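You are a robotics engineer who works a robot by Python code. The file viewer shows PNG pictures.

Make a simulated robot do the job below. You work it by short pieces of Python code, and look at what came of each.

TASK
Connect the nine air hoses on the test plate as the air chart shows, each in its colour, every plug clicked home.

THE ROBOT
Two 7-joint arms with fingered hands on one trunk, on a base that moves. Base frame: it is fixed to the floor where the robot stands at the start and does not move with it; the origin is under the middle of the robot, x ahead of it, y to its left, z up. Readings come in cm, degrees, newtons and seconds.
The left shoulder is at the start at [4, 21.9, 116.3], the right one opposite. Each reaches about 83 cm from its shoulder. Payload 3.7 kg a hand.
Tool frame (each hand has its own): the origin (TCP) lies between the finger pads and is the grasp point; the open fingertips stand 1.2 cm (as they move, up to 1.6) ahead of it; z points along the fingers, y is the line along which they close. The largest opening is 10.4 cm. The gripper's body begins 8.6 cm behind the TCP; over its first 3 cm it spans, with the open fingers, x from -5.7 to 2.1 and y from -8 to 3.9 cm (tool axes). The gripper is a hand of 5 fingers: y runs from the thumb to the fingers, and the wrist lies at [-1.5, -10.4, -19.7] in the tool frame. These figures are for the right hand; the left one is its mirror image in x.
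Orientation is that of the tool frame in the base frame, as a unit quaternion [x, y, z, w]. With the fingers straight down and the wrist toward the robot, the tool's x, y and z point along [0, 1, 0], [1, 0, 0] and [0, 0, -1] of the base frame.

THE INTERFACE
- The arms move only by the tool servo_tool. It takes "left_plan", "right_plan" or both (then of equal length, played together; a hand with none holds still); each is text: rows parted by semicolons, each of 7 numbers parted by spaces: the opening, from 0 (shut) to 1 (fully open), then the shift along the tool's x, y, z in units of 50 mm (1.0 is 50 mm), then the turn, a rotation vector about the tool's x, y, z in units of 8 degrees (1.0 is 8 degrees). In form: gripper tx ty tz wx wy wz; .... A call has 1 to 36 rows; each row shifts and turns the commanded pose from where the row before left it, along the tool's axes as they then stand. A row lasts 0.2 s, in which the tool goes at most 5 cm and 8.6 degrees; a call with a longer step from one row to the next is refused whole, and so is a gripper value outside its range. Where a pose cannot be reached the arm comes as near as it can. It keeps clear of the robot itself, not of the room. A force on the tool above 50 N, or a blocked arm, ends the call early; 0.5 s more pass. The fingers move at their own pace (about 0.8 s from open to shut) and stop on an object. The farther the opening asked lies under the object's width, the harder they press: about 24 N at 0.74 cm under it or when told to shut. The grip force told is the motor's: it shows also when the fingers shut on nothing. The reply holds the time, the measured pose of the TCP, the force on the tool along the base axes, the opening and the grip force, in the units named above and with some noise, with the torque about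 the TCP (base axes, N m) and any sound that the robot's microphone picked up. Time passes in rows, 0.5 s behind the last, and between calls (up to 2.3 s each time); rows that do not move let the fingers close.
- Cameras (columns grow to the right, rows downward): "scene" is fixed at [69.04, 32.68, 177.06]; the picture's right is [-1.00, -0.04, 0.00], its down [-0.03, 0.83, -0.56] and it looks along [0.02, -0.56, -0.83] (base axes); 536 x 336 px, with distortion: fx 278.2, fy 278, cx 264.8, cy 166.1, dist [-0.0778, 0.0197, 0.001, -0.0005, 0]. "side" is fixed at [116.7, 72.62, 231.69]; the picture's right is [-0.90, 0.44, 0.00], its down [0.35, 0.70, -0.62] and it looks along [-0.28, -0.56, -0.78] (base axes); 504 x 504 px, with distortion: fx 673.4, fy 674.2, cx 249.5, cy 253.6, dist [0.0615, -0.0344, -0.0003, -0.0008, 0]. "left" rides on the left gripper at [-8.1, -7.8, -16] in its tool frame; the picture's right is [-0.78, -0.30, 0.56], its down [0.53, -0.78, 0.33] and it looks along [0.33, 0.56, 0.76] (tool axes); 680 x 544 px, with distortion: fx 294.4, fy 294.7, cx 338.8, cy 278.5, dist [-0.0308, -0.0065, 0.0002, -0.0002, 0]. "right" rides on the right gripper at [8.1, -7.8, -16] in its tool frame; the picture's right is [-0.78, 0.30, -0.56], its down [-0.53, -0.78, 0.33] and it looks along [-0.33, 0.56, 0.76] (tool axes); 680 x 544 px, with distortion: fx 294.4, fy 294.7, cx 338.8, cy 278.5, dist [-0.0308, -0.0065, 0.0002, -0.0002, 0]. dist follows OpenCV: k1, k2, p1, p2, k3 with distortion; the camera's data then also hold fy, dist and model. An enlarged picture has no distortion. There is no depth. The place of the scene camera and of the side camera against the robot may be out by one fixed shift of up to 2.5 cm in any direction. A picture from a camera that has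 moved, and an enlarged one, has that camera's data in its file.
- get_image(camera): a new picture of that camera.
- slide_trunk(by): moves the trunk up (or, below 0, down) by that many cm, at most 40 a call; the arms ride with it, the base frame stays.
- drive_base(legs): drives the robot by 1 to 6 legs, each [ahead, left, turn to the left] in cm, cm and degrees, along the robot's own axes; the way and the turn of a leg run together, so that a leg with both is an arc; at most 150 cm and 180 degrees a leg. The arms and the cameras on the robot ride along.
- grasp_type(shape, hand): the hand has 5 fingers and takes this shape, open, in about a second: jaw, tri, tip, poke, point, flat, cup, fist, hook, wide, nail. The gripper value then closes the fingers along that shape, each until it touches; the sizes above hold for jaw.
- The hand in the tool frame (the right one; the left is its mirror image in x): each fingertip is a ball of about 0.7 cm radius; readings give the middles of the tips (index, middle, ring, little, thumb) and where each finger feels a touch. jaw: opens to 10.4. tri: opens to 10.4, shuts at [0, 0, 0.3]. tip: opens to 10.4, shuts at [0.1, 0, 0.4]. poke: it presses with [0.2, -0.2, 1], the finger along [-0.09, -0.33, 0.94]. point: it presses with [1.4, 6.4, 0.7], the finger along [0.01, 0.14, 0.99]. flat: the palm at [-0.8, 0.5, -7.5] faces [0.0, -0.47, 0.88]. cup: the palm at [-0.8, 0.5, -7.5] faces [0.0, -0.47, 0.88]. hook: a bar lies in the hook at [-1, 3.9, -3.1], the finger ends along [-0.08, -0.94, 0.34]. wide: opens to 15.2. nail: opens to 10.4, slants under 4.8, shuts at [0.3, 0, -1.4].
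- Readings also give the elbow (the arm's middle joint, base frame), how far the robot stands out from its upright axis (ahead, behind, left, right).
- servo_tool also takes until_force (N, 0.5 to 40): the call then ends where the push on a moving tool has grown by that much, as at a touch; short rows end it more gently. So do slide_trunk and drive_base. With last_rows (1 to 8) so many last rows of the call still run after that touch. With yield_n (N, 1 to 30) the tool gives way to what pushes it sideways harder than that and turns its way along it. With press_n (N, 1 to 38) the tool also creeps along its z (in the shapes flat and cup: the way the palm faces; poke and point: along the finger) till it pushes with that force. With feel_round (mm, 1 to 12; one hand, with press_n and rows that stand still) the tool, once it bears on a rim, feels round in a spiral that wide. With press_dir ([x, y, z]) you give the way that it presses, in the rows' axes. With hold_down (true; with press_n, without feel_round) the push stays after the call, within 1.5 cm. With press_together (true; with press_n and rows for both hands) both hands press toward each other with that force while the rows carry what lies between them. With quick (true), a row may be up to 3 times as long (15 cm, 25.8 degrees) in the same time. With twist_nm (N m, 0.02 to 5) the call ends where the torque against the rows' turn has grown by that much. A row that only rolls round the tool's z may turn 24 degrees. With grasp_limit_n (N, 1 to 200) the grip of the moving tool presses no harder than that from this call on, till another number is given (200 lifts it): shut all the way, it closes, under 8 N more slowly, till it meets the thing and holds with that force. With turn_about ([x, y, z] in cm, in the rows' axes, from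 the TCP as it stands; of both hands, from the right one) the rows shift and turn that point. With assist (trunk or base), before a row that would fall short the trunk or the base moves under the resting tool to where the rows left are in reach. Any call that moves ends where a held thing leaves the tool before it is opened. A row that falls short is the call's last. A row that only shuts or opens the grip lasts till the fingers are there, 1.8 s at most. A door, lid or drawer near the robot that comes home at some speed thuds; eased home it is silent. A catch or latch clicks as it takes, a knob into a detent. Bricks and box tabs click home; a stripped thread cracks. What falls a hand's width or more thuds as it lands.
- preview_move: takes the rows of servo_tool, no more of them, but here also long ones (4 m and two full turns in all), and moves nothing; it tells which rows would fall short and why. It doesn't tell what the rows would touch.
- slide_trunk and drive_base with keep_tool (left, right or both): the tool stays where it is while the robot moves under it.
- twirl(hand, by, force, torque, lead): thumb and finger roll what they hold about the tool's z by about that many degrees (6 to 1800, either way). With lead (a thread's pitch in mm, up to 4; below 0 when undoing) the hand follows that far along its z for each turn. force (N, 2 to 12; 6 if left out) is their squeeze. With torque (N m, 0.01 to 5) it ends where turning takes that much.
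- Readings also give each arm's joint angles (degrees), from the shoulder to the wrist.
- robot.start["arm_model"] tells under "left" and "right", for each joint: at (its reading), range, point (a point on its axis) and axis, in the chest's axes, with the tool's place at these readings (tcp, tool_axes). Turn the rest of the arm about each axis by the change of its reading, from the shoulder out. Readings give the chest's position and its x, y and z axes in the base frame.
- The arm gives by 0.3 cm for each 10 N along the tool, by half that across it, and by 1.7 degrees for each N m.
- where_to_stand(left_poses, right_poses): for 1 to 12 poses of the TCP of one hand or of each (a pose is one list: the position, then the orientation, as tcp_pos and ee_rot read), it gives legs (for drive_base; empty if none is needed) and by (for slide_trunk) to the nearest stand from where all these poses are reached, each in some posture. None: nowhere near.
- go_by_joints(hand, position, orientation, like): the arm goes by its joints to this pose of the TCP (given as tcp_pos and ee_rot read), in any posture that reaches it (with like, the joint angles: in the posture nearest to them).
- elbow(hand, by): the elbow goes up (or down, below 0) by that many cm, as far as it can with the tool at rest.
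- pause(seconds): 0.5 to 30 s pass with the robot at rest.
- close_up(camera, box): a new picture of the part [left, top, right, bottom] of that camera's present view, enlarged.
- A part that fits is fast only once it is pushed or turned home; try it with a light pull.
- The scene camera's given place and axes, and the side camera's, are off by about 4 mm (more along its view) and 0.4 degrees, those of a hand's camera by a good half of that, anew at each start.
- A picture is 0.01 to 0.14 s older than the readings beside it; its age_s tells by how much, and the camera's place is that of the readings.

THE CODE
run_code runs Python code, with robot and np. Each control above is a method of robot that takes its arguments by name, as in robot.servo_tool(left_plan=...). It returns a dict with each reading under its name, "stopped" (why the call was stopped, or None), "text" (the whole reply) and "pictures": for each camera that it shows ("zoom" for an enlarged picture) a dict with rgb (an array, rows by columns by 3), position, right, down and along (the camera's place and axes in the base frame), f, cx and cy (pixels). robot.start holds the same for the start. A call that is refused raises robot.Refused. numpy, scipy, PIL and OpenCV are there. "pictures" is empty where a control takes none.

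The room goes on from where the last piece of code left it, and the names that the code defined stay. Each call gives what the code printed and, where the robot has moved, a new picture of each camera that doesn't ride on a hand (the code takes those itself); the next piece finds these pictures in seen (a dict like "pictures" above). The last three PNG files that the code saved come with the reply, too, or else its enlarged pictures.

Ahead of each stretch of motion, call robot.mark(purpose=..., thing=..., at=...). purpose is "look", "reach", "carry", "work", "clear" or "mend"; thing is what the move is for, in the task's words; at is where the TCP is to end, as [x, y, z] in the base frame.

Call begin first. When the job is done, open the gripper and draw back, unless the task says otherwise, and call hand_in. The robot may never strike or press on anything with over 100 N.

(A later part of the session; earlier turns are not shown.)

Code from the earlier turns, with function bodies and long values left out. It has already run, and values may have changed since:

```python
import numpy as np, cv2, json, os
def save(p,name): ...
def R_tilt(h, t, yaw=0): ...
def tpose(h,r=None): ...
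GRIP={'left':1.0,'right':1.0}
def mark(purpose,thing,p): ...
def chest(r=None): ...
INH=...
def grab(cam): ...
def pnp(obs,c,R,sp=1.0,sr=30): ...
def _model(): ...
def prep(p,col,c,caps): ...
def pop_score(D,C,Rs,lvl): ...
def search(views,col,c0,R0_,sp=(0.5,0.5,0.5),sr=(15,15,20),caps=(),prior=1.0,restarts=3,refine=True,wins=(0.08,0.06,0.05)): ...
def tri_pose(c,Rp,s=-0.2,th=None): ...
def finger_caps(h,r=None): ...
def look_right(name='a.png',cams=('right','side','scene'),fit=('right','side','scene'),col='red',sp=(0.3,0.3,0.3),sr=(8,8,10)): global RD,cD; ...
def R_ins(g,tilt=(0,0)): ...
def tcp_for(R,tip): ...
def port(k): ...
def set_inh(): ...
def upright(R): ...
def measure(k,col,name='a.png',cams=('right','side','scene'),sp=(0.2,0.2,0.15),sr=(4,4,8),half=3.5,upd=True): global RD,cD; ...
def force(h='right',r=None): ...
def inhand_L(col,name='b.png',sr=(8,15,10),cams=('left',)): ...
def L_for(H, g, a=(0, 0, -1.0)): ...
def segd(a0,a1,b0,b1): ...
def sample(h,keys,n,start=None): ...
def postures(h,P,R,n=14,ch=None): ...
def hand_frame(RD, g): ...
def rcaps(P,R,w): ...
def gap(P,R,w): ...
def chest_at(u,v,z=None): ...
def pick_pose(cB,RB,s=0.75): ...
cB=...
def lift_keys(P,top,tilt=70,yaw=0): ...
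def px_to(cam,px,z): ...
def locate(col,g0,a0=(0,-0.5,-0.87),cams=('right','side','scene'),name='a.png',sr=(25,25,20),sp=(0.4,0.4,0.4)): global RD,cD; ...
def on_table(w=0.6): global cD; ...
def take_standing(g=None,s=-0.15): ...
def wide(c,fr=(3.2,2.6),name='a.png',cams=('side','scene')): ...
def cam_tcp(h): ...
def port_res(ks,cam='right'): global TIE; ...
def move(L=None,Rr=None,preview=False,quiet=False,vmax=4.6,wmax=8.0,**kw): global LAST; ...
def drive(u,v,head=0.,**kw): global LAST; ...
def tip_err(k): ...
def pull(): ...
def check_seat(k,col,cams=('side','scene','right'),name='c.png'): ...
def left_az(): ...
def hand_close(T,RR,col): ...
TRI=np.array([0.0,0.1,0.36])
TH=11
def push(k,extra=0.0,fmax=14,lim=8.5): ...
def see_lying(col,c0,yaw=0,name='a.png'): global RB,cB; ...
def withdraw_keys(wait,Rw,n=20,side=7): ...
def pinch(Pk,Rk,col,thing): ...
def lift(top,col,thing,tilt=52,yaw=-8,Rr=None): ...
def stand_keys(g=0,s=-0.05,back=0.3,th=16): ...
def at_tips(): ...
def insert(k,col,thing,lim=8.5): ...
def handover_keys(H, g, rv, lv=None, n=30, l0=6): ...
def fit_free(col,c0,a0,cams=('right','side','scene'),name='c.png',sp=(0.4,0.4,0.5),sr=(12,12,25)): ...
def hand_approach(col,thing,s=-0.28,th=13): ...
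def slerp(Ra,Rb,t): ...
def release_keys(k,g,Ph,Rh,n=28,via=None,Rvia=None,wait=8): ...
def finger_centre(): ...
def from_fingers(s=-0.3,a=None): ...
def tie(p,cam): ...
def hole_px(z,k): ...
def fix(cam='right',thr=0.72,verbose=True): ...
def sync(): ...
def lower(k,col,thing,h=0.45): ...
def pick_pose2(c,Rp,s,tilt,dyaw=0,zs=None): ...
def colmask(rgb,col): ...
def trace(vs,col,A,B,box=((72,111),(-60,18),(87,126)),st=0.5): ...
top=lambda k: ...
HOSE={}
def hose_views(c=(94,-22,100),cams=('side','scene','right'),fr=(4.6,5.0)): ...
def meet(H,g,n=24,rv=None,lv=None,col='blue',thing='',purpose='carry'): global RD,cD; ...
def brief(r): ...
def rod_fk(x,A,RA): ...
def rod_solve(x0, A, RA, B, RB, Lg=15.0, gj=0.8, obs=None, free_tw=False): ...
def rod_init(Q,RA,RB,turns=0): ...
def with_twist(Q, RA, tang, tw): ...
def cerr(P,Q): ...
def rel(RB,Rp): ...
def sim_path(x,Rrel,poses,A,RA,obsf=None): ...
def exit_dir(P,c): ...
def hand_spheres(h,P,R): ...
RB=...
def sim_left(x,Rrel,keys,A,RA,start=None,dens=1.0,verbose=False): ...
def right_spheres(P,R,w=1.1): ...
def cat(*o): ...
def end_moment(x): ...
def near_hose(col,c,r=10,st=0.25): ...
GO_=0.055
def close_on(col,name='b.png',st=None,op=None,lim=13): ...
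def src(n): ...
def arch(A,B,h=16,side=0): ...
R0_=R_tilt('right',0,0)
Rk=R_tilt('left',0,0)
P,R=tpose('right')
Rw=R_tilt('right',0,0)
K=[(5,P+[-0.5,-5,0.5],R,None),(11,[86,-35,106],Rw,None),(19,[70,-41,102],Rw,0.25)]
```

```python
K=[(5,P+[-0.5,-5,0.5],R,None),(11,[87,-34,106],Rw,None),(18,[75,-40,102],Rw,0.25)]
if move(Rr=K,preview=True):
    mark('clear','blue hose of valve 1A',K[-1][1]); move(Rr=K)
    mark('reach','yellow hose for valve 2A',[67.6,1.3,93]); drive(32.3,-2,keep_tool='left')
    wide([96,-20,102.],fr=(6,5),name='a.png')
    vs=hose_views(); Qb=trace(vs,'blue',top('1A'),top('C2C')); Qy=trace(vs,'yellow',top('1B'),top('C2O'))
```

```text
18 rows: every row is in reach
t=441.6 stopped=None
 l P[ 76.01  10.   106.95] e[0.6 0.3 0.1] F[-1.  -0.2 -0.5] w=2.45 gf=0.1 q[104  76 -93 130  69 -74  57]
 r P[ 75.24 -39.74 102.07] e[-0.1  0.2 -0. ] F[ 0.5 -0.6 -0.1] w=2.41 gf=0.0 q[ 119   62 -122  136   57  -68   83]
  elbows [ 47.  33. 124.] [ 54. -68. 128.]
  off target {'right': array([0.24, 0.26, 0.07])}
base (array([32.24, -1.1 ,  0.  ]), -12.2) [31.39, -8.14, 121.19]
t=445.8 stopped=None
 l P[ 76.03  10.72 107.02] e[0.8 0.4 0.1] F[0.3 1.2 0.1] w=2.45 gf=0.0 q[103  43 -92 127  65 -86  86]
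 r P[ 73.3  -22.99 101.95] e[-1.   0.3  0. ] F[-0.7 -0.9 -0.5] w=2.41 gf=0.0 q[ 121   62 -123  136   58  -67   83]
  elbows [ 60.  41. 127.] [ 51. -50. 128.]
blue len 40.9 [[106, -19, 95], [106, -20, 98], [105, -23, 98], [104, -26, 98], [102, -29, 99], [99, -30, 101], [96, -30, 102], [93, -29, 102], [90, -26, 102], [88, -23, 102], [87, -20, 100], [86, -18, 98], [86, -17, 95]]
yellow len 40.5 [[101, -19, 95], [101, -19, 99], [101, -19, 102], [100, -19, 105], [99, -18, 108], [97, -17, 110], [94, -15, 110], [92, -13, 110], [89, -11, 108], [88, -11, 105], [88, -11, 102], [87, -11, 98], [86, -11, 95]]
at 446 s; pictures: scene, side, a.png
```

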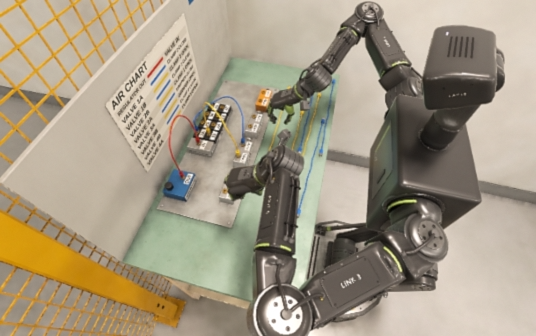

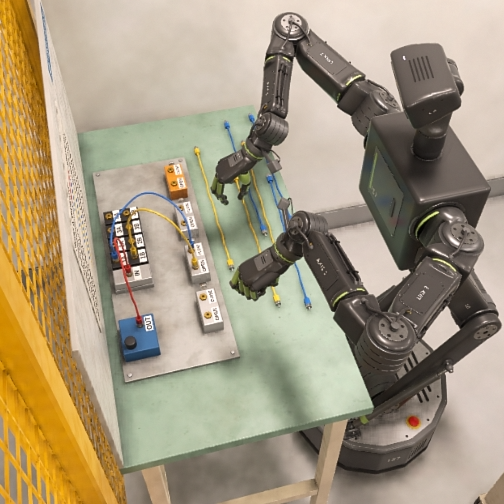

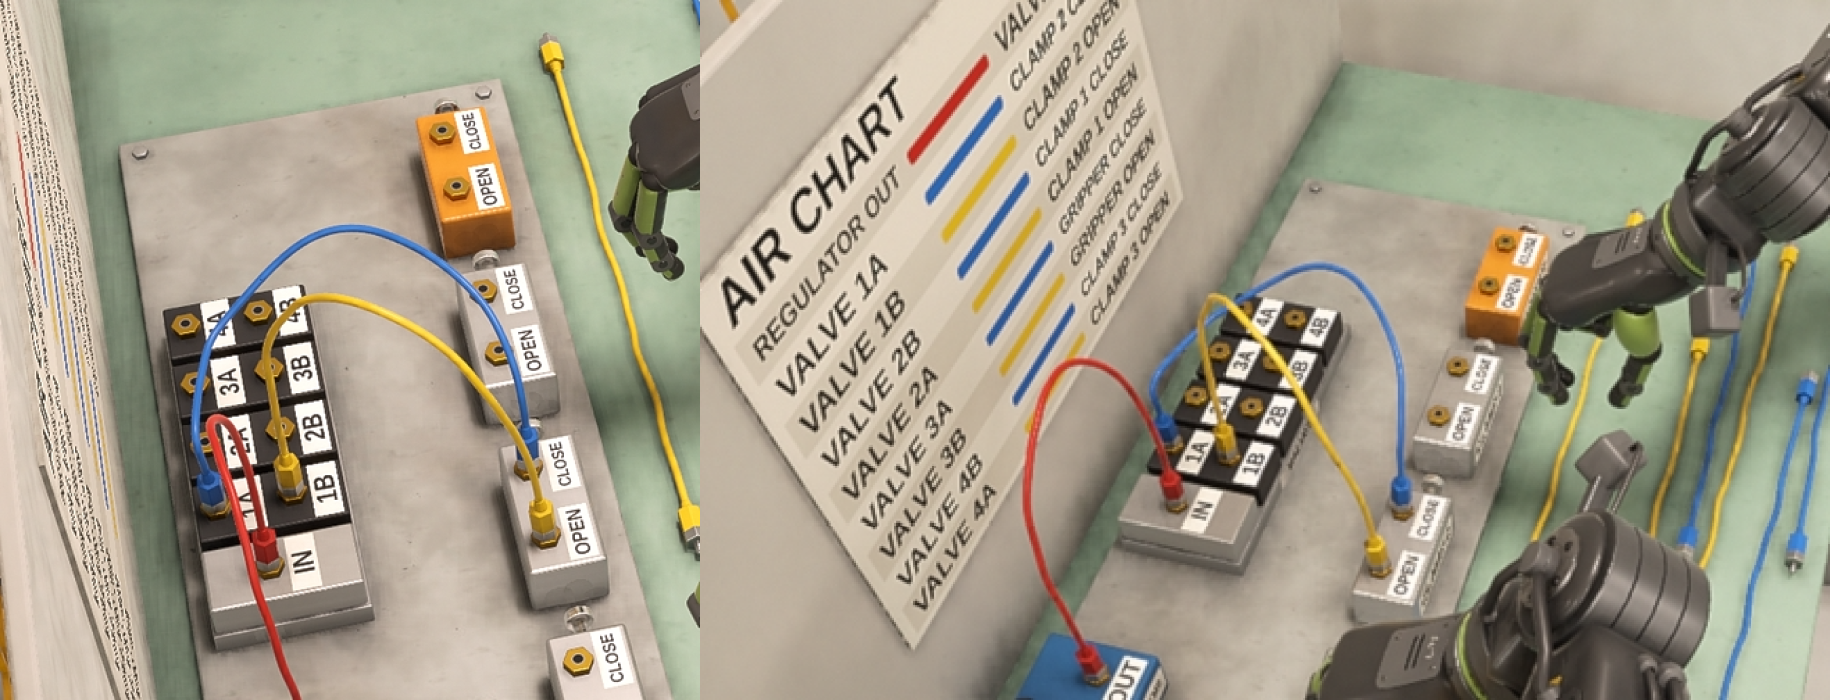

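```python
HOSE['b1']=Qb; HOSE['y1']=Qy
see_lying('yellow',(67.6,0.4),0,name='c.png')
Pk,Rk=pick_pose(cB,RB,s=0.85); print(Pk)
mark('reach','yellow hose for valve 2A',[Pk[0],Pk[1],85.3])
move(L=[(12,[Pk[0],Pk[1],91.5],Rk,0.25)])
see_lying('yellow',cB[:2],0,name='a.png'); save(grab('left'),'b.png')
Pk,Rk=pick_pose(cB,RB,s=0.85); print(Pk)
```

```text
scores [96.8, 96.6] edges 180 inliers 168
[67.94  0.6  86.65] [-0.02  1.   -0.05]
[67.92  1.7  86.  ]
t=449.3 stopped=None
 l P[67.84  1.68 91.42] e[1.  0.1 0.2] F[-0.5 -0.4  0.7] w=2.45 gf=0.1 q[  84   22 -107  131   39  -95  115]
 r P[ 73.22 -23.06 102.  ] e[-0.9  0.3  0. ] F[0.2 0.2 0.1] w=2.41 gf=0.1 q[ 121   62 -123  136   58  -67   83]
  elbows [ 66.  31. 117.] [ 51. -50. 129.]
  off target {'left': array([-0.08, -0.02, -0.08])}
scores [64.1, 64.0] edges 201 inliers 167
[67.7   0.56 86.65] [0.01 1.   0.02]
[67.71  1.66 86.  ]
at 449 s; pictures: scene, side, c.png, a.png, b.png
```

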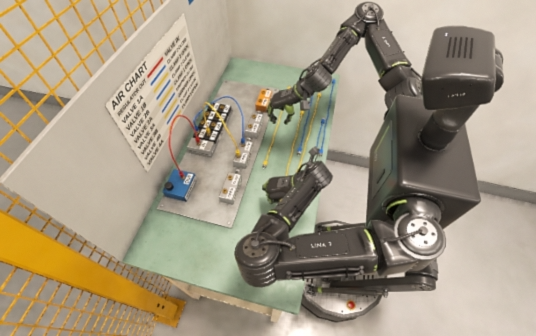

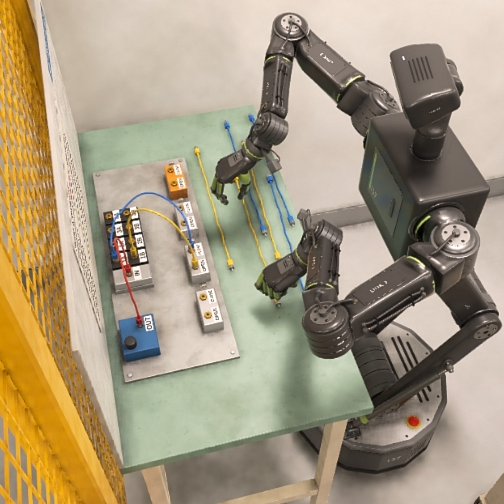

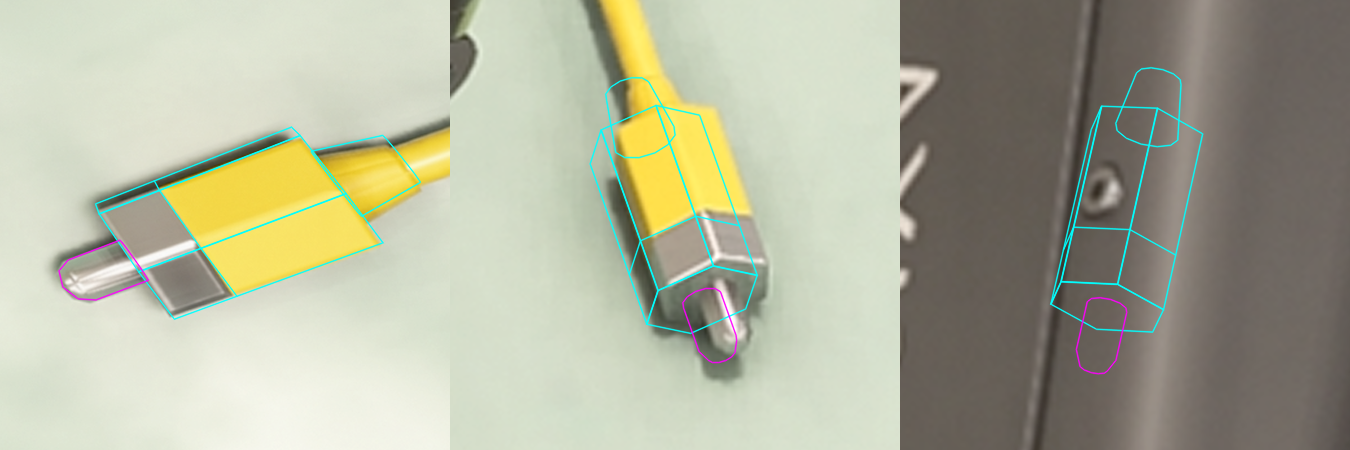

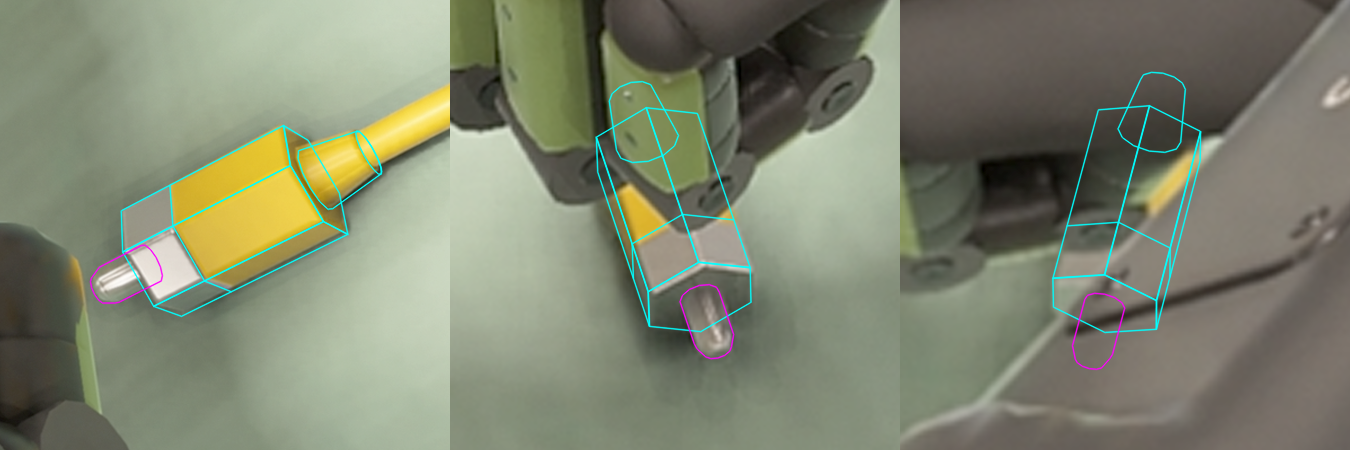

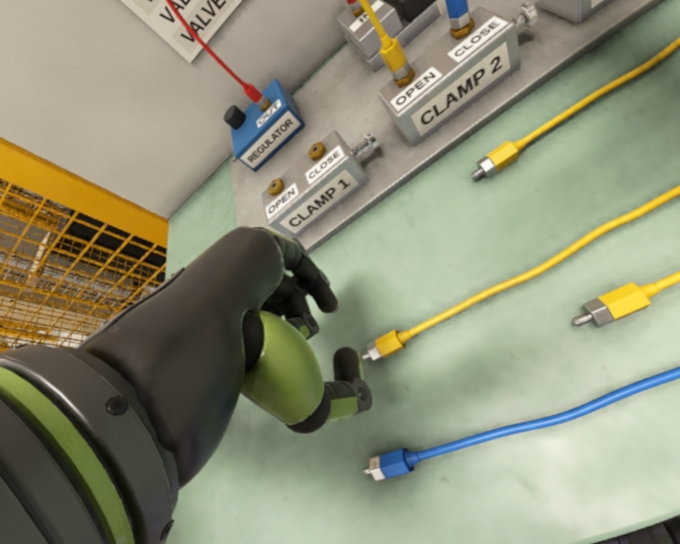

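```python
move(L=[(7,Pk+[0,0,0.7],Rk,0.25)],quiet=True); print(tpose('left')[0],force('left'))
pinch(Pk,Rk,'yellow','yellow hose for valve 2A'); save(grab('left'),'b.png')
```

```text
[67.77  1.74 86.84] [-0.16  0.27 -0.2 ]
[67.69  1.8  85.35] [0.03 0.82 1.2 ] stopped in row 4 (left hand): the force on the tool changed by as much as was asked; the commanded pose now lies on the row's line, as far along as the tool got
[67.67  1.79 85.34] w 0.96 13.7 [-0.49  0.95 -1.52 -0.25 -1.34 -1.49]
scores [48.0, 48.0] edges 85 inliers 75
left in hand [-1.28  0.05 -1.29] theta 91.2 swivel 2.9 axis [0.06 1.   0.01]
at 454 s; pictures: scene, side, a.png, b.png
```

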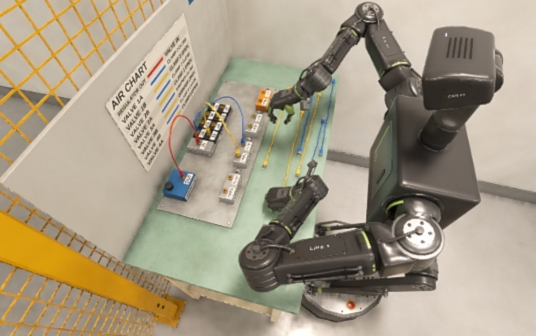

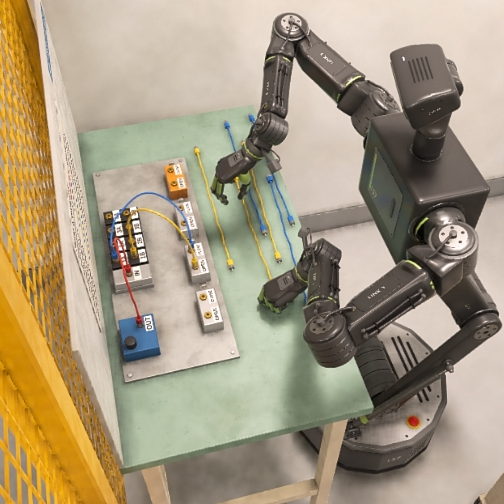

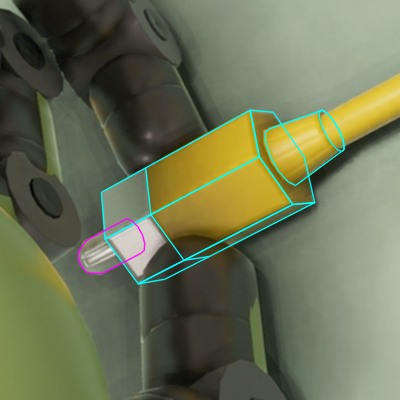

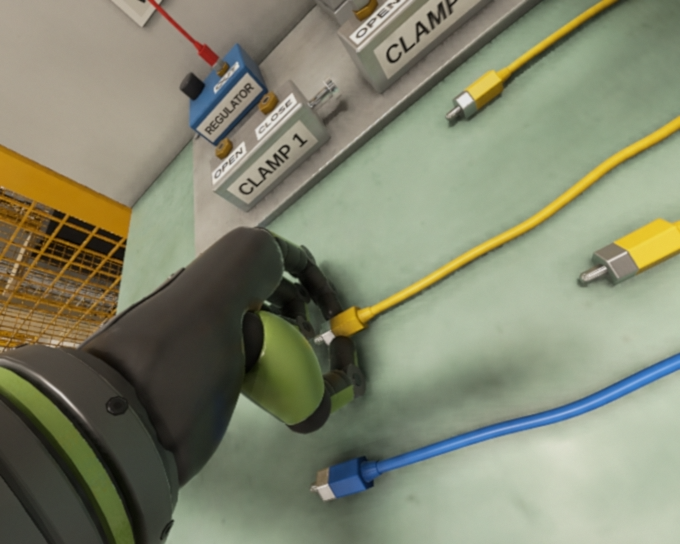

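```python
def hands_gap(KL=None,KR=None,n=None):
    n=n or int(max(k[-1][0] for k in(KL,KR) if k))
    pl=sample('left',KL,n) if KL else [tpose('left')+(0,)]*(n+1); pr=sample('right',KR,n) if KR else [tpose('right')+(0,)]*(n+1); out=[]
    for a,b in zip(pl,pr):
        C1,r1=hand_spheres('left',a[0],a[1]); C2,r2=hand_spheres('right',b[0],b[1]); out.append((np.linalg.norm(C1[:,None]-C2[None],axis=2)-r1[:,None]-r2[None]).min())
    return np.round(out,1)
P,R=tpose('left'); tp=[68.5,8,131.5]; print(hands_gap(lift_keys(P,tp,52,-8)))
lift(tp,'yellow','yellow hose for valve 2A')
```

```text
[15.3 15.2 15.1 14.7 13.8 12.8 11.7 10.4  9.2  8.2  7.   5.9  4.9  4.4  4.4  4.8  5.5  6.6  7.9  9.3 10.6 11.7 12.3 12.8 13.2 13.6 13.9 14.1 14.2]
28 rows: every row is in reach
t=460.9 stopped=None
 l P[ 68.67   7.8  131.61] e[-8.2 52.3  0.5] F[-0.8  0.8  0. ] w=0.75 gf=24.2 q[ 152    9 -102  105   98 -110   51]
 r P[ 73.22 -23.07 102.  ] e[-0.9  0.3  0. ] F[0.3 0.3 0.3] w=2.41 gf=0.1 q[ 121   62 -123  136   58  -67   83]
  | left_touch: [[-0.33, 0.58, -1.47], -, -, -, [-0.24, -0.81, -1.5]]
  elbows [ 51.  24. 149.] [ 51. -51. 129.]
  off target {'left': array([ 0.17, -0.2 ,  0.11])}
[-0.37  0.98 -1.35 -0.12 -1.27 -1.53]
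scores [43.1, 42.4] edges 93 inliers 87
left in hand [-1.17  0.1  -1.1 ] theta 96.2 swivel 2.3 axis [0.12 0.51 0.85]
at 461 s; pictures: scene, side, a.png, b.png
```

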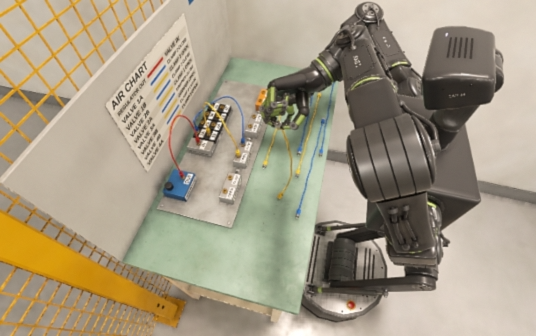

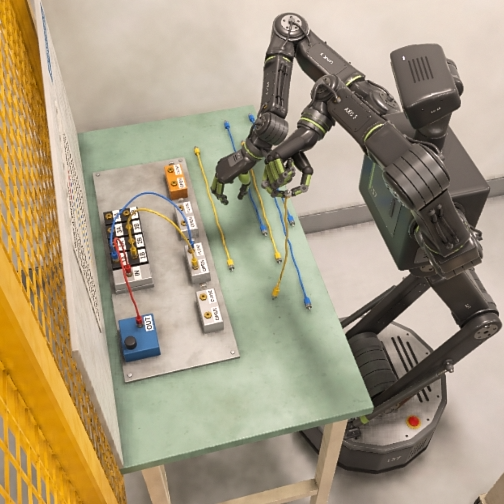

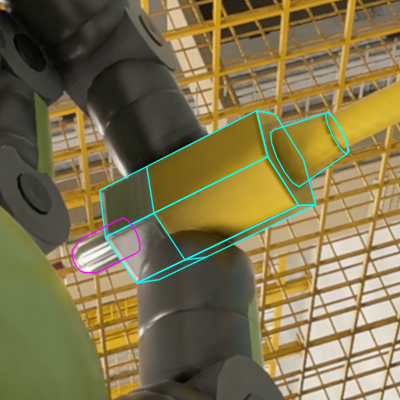

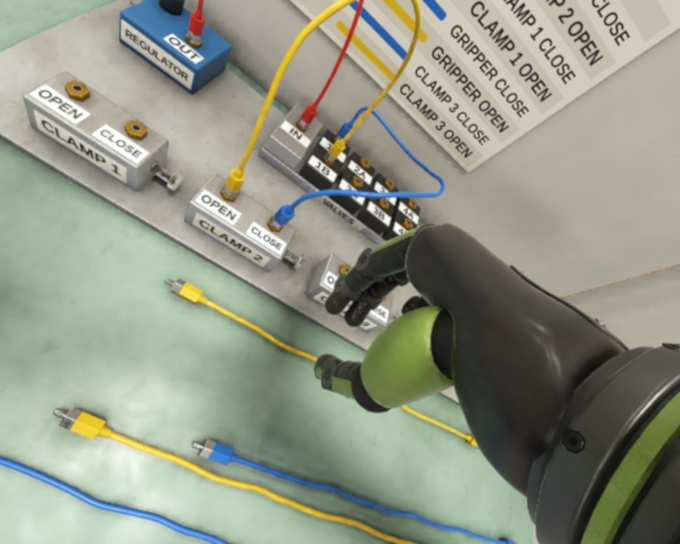

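```python
g0=px_to('side',(275,294),88.4); print(g0, px_to('scene',(280,196),88.4))
wide(g0+[0,0,5],fr=(9,7),name='b.png')
locate('yellow',g0,(0.3,0.1,-0.9),cams=('side','scene'),name='a.png',sr=(35,35,20),sp=(0.5,0.5,0.5));
```

```text
[68.01  0.16 88.4 ] [67.72 -0.33 88.4 ]
scores [102.6, 102.0] edges 183 inliers 153
plug [67.68 -0.6  88.37] [ 0.32  0.28 -0.91] in hand [22.31 -5.9  13.75] [0.28 0.32 0.91] tips in plug frame [array([-13.62,  16.52, -15.57]), array([-15.21,  16.96, -16.08]), array([-15.18,  12.97, -17.2 ])]
at 461 s; pictures: b.png, a.png
```

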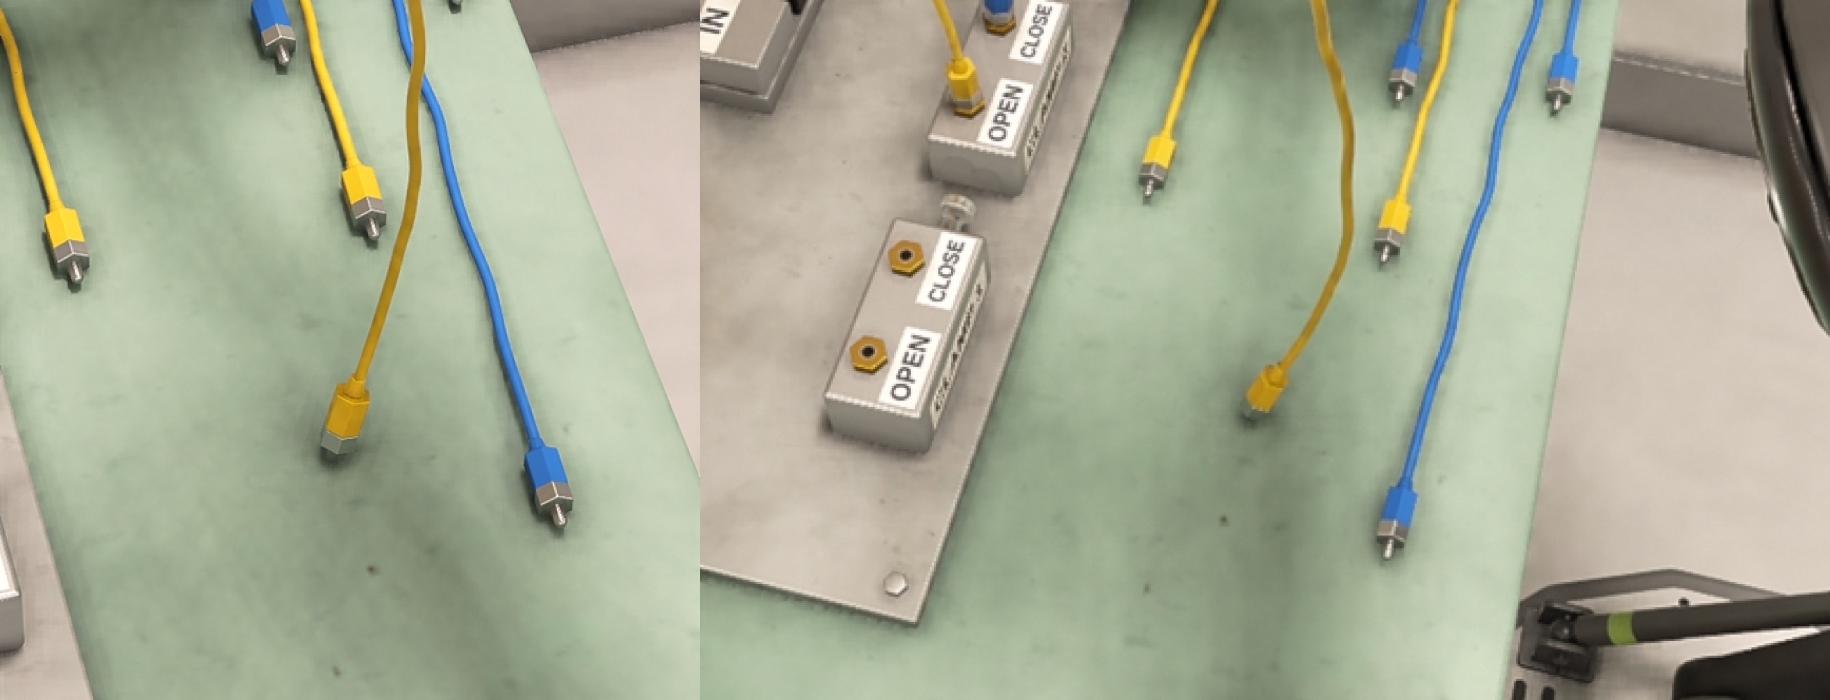

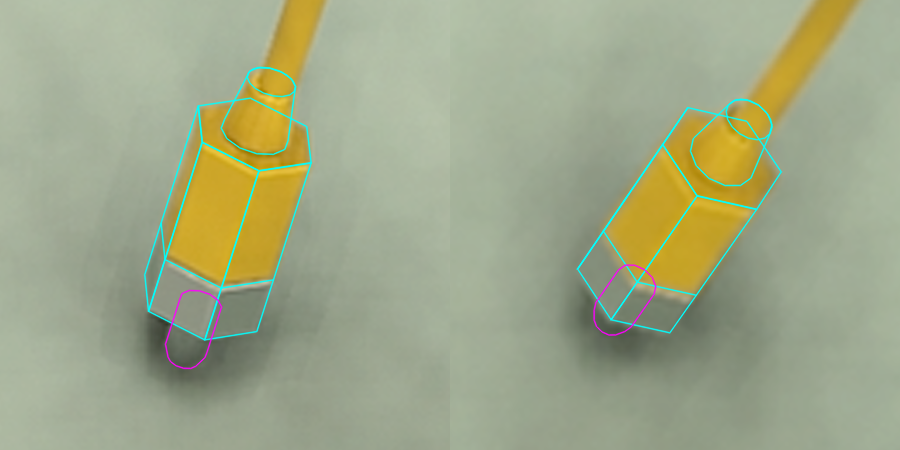

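```python
P,R=tpose('left'); KL=[(12,P+[1.0,8.5,-0.3],R,None),(16,P+[1.0,8.5,-0.3],R,None)]
KR=[(16,[68.3,-8,95],R_tilt('right',3,0),0.25)]
print(hands_gap(KL,KR))
if move(L=KL,Rr=KR,preview=True):
    mark('reach','yellow hose for valve 2A, far plug',[68.5,0.5,89]); move(L=KL,Rr=KR)
    locate('yellow',[68.3,0.6,88.4],(0.1,-0.15,-0.95),name='a.png',sr=(25,25,20),sp=(0.7,0.9,0.3)); save(grab('right'),'b.png'); wide([68,0,94.],fr=(9,7),name='c.png')
```

```text
[14.  14.  14.1 14.1 14.2 14.3 14.4 14.5 14.6 14.7 14.7 14.7 14.6 14.5 14.5 14.5 14.5]
16 rows: every row is in reach
t=465.2 stopped=None
 l P[ 69.62  16.31 131.2 ] e[-7.9 52.4  0.4] F[ 0.   0.  -0.5] w=0.70 gf=23.8 q[ 153   24 -106  115   92 -109   47]
 r P[68.53 -7.91 95.08] e[-0.2 -2.8  0. ] F[0.7 0.8 0.7] w=2.41 gf=0.0 q[ 103   23 -117  136   50  -85  119]
  | left_touch: [[-0.26, 0.63, -1.54], -, -, -, [-0.33, -0.76, -1.36]]
  elbows [ 50.  31. 147.] [ 65. -34. 127.]
  off target {'left': array([-0.05,  0.  , -0.11]), 'right': array([0.23, 0.09, 0.08])}
scores [125.2, 124.7] edges 128 inliers 112
plug [68.55  1.93 88.31] [ 0.01 -0.54 -0.84] in hand [10.16 -0.01  6.29] [-0.5   0.01  0.87] tips in plug frame [array([-9.79,  5.42, -0.43]), array([-11.23,   5.84,   0.41]), array([-11.87,   1.78,  -0.11])]
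at 465 s; pictures: scene, side, a.png, b.png, c.png
```

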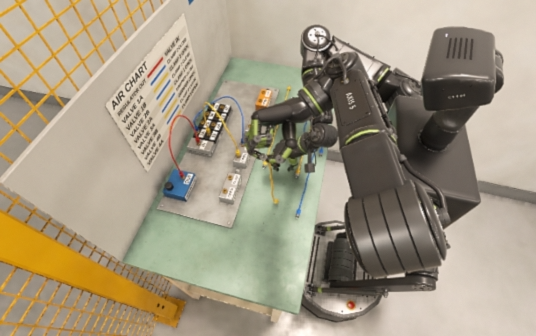

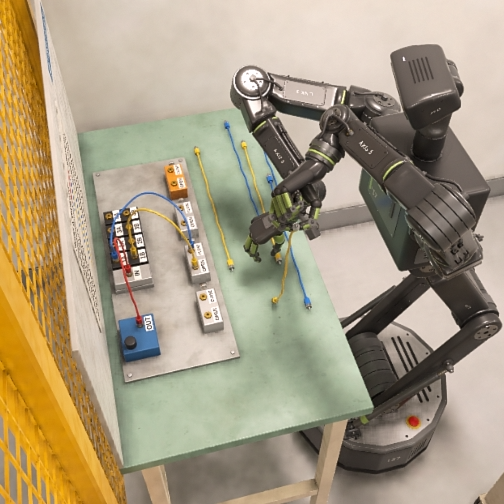

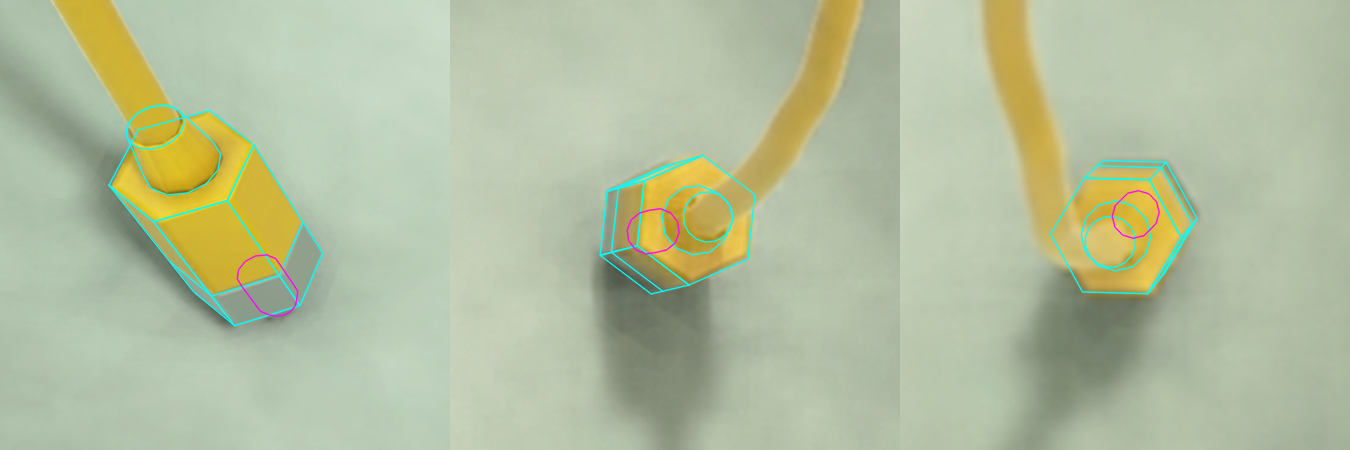

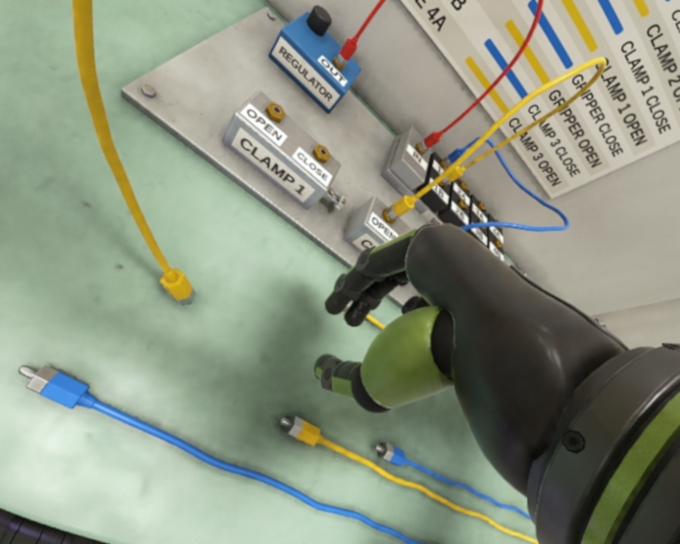

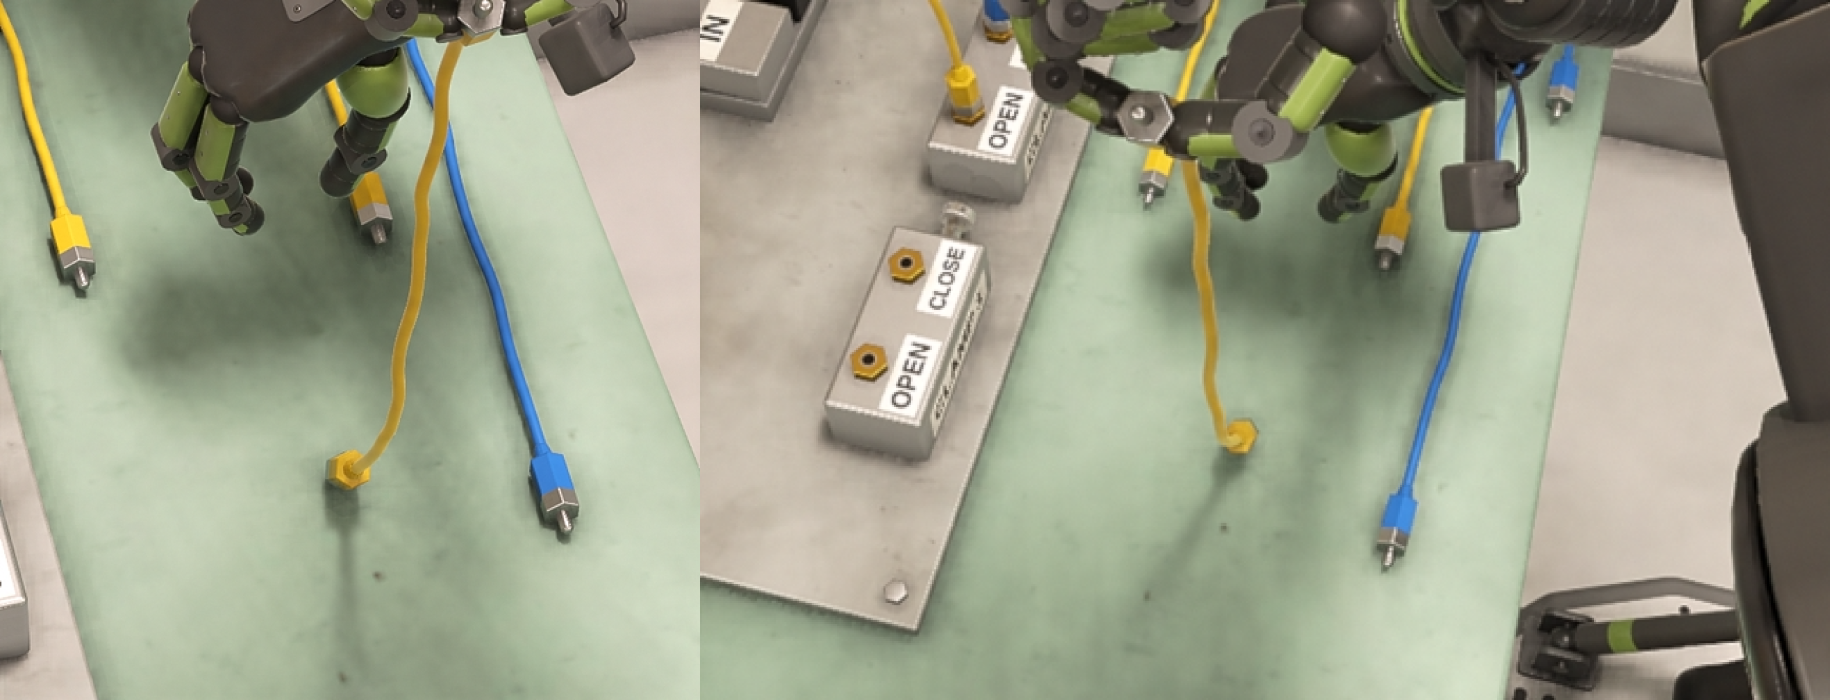

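```python
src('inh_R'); print(TH,TRI,GO_)
T,RR,K=stand_keys(0,s=-0.25,back=0.25); K=[(t-2,p,r_,g) for t,p,r_,g in K]; print(T,RR[:,2],[k[1] for k in K]); print(hands_gap(None,K))
if move(Rr=K,preview=True):
    move(Rr=K); look_right(col='yellow',name='a.png'); at_tips(); save(grab('right'),'b.png')
```

```text
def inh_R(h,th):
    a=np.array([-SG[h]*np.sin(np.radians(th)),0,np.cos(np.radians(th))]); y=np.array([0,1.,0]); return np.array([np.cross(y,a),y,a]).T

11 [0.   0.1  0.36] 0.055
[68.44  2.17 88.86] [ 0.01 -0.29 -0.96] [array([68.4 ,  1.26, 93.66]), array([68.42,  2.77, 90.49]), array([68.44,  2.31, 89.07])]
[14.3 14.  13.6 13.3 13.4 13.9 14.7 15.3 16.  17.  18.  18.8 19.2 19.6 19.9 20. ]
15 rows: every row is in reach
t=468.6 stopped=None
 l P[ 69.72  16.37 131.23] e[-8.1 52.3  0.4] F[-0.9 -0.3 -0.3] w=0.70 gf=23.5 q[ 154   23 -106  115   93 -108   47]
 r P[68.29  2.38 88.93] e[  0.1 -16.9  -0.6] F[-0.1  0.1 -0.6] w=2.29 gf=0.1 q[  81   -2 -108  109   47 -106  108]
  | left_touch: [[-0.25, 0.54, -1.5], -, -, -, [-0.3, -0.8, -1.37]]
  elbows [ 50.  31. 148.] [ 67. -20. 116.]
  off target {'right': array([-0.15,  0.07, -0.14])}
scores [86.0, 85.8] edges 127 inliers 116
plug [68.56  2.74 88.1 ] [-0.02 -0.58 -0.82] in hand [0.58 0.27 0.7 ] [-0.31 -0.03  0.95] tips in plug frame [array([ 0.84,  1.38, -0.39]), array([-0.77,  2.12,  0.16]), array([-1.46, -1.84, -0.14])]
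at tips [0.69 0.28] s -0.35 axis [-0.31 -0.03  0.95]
at 469 s; pictures: scene, side, a.png, b.png
```

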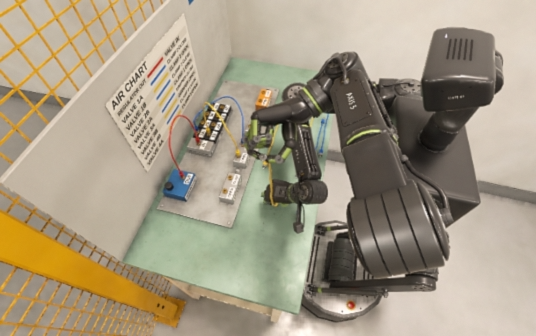

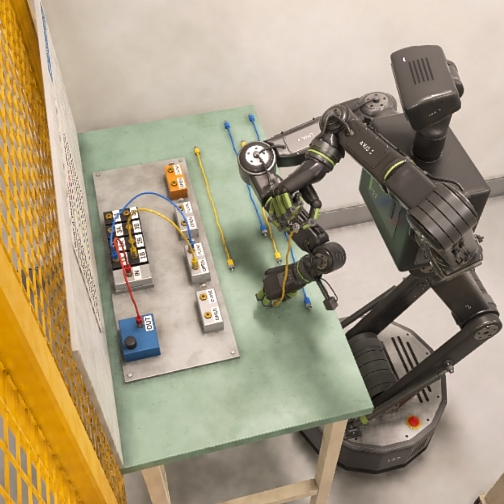

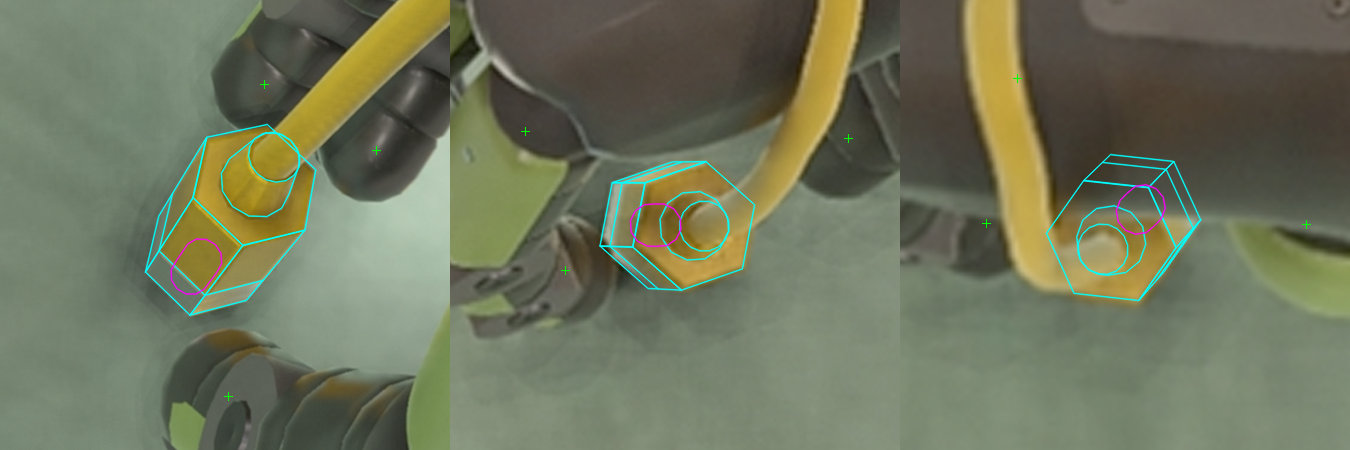

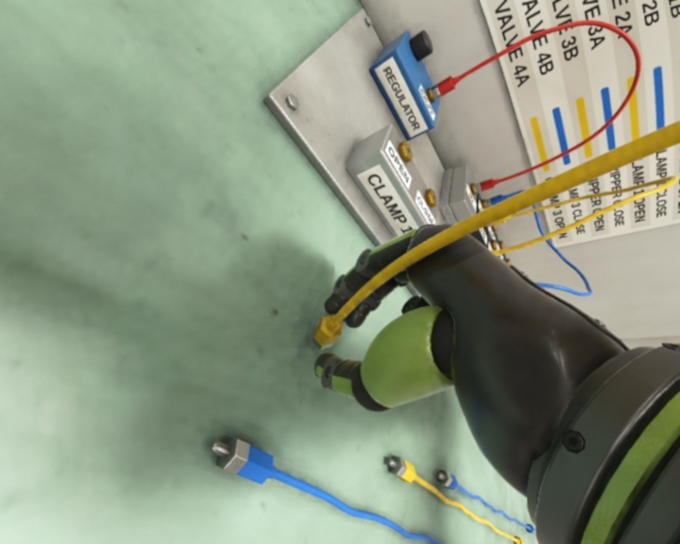

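```python
q,s=at_tips(); P,R=tpose('right'); d=R@np.array([q[0]+0.05,q[1]-0.15,0])
move(Rr=[(3,P+d,R,0.2)],quiet=True); fix(thr=0.6); look_right(col='yellow',name='a.png'); q,s=at_tips()
if abs(q[0])<0.35 and abs(q[1]-0.15)<0.3:
    close_on('yellow',name='b.png',st=-0.3); set_inh()
```

```text
at tips [0.69 0.28] s -0.35 axis [-0.31 -0.03  0.95]
no ports
scores [57.6, 57.6] edges 100 inliers 93
plug [68.56  2.99 88.2 ] [ 0.01 -0.6  -0.8 ] in hand [0.09 0.08 0.66] [-0.34 -0.    0.94] tips in plug frame [array([ 1.32,  1.1 , -0.58]), array([-0.24,  1.89,  0.2 ]), array([-1.05, -1.78, -0.26])]
at tips [0.2  0.08] s -0.32 axis [-0.34 -0.    0.94]
at tips [0.2  0.08] s -0.32 axis [-0.34 -0.    0.94]
t=472.4 stopped=None
 l P[ 69.72  16.37 131.21] e[-8.2 52.3  0.5] F[ 0.1  0.1 -0.4] w=0.70 gf=24.2 q[ 154   23 -106  115   93 -108   47]
 r P[68.35  3.13 88.78] e[  0.2 -17.   -0.6] F[-0.3 -0.   0.7] w=1.01 gf=8.8 q[  74   -2 -102  108   40 -111  101]
  | left_touch: [[-0.32, 0.56, -1.42], -, -, -, [-0.2, -0.73, -1.3]]
  | right_touch: [[0.55, 0.79, 0.28], [-0.41, 0.75, 0.97], -, -, [0.07, -0.62, 0.31]]
  elbows [ 50.  31. 148.] [ 66. -20. 112.]
  off target {'right': array([-0.07, -0.11, -0.02])}
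no ports
scores [39.3, 39.0] edges 92 inliers 89
plug [68.57  3.03 88.31] [-0.   -0.49 -0.87] in hand [0.04 0.22 0.48] [-0.22 -0.02  0.98] tips in plug frame [array([ 1.1 ,  0.59, -0.25]), array([-0.66,  1.09, -0.  ]), array([-0.52, -1.32, -0.25])]
at tips [0.06 0.22] s -0.12 axis [-0.22 -0.02  0.98]
[ 0.88  1.17  0.43 -0.95  0.99  0.27  0.09 -1.2   0.21]
at 472 s; pictures: scene, side, a.png, b.png
```

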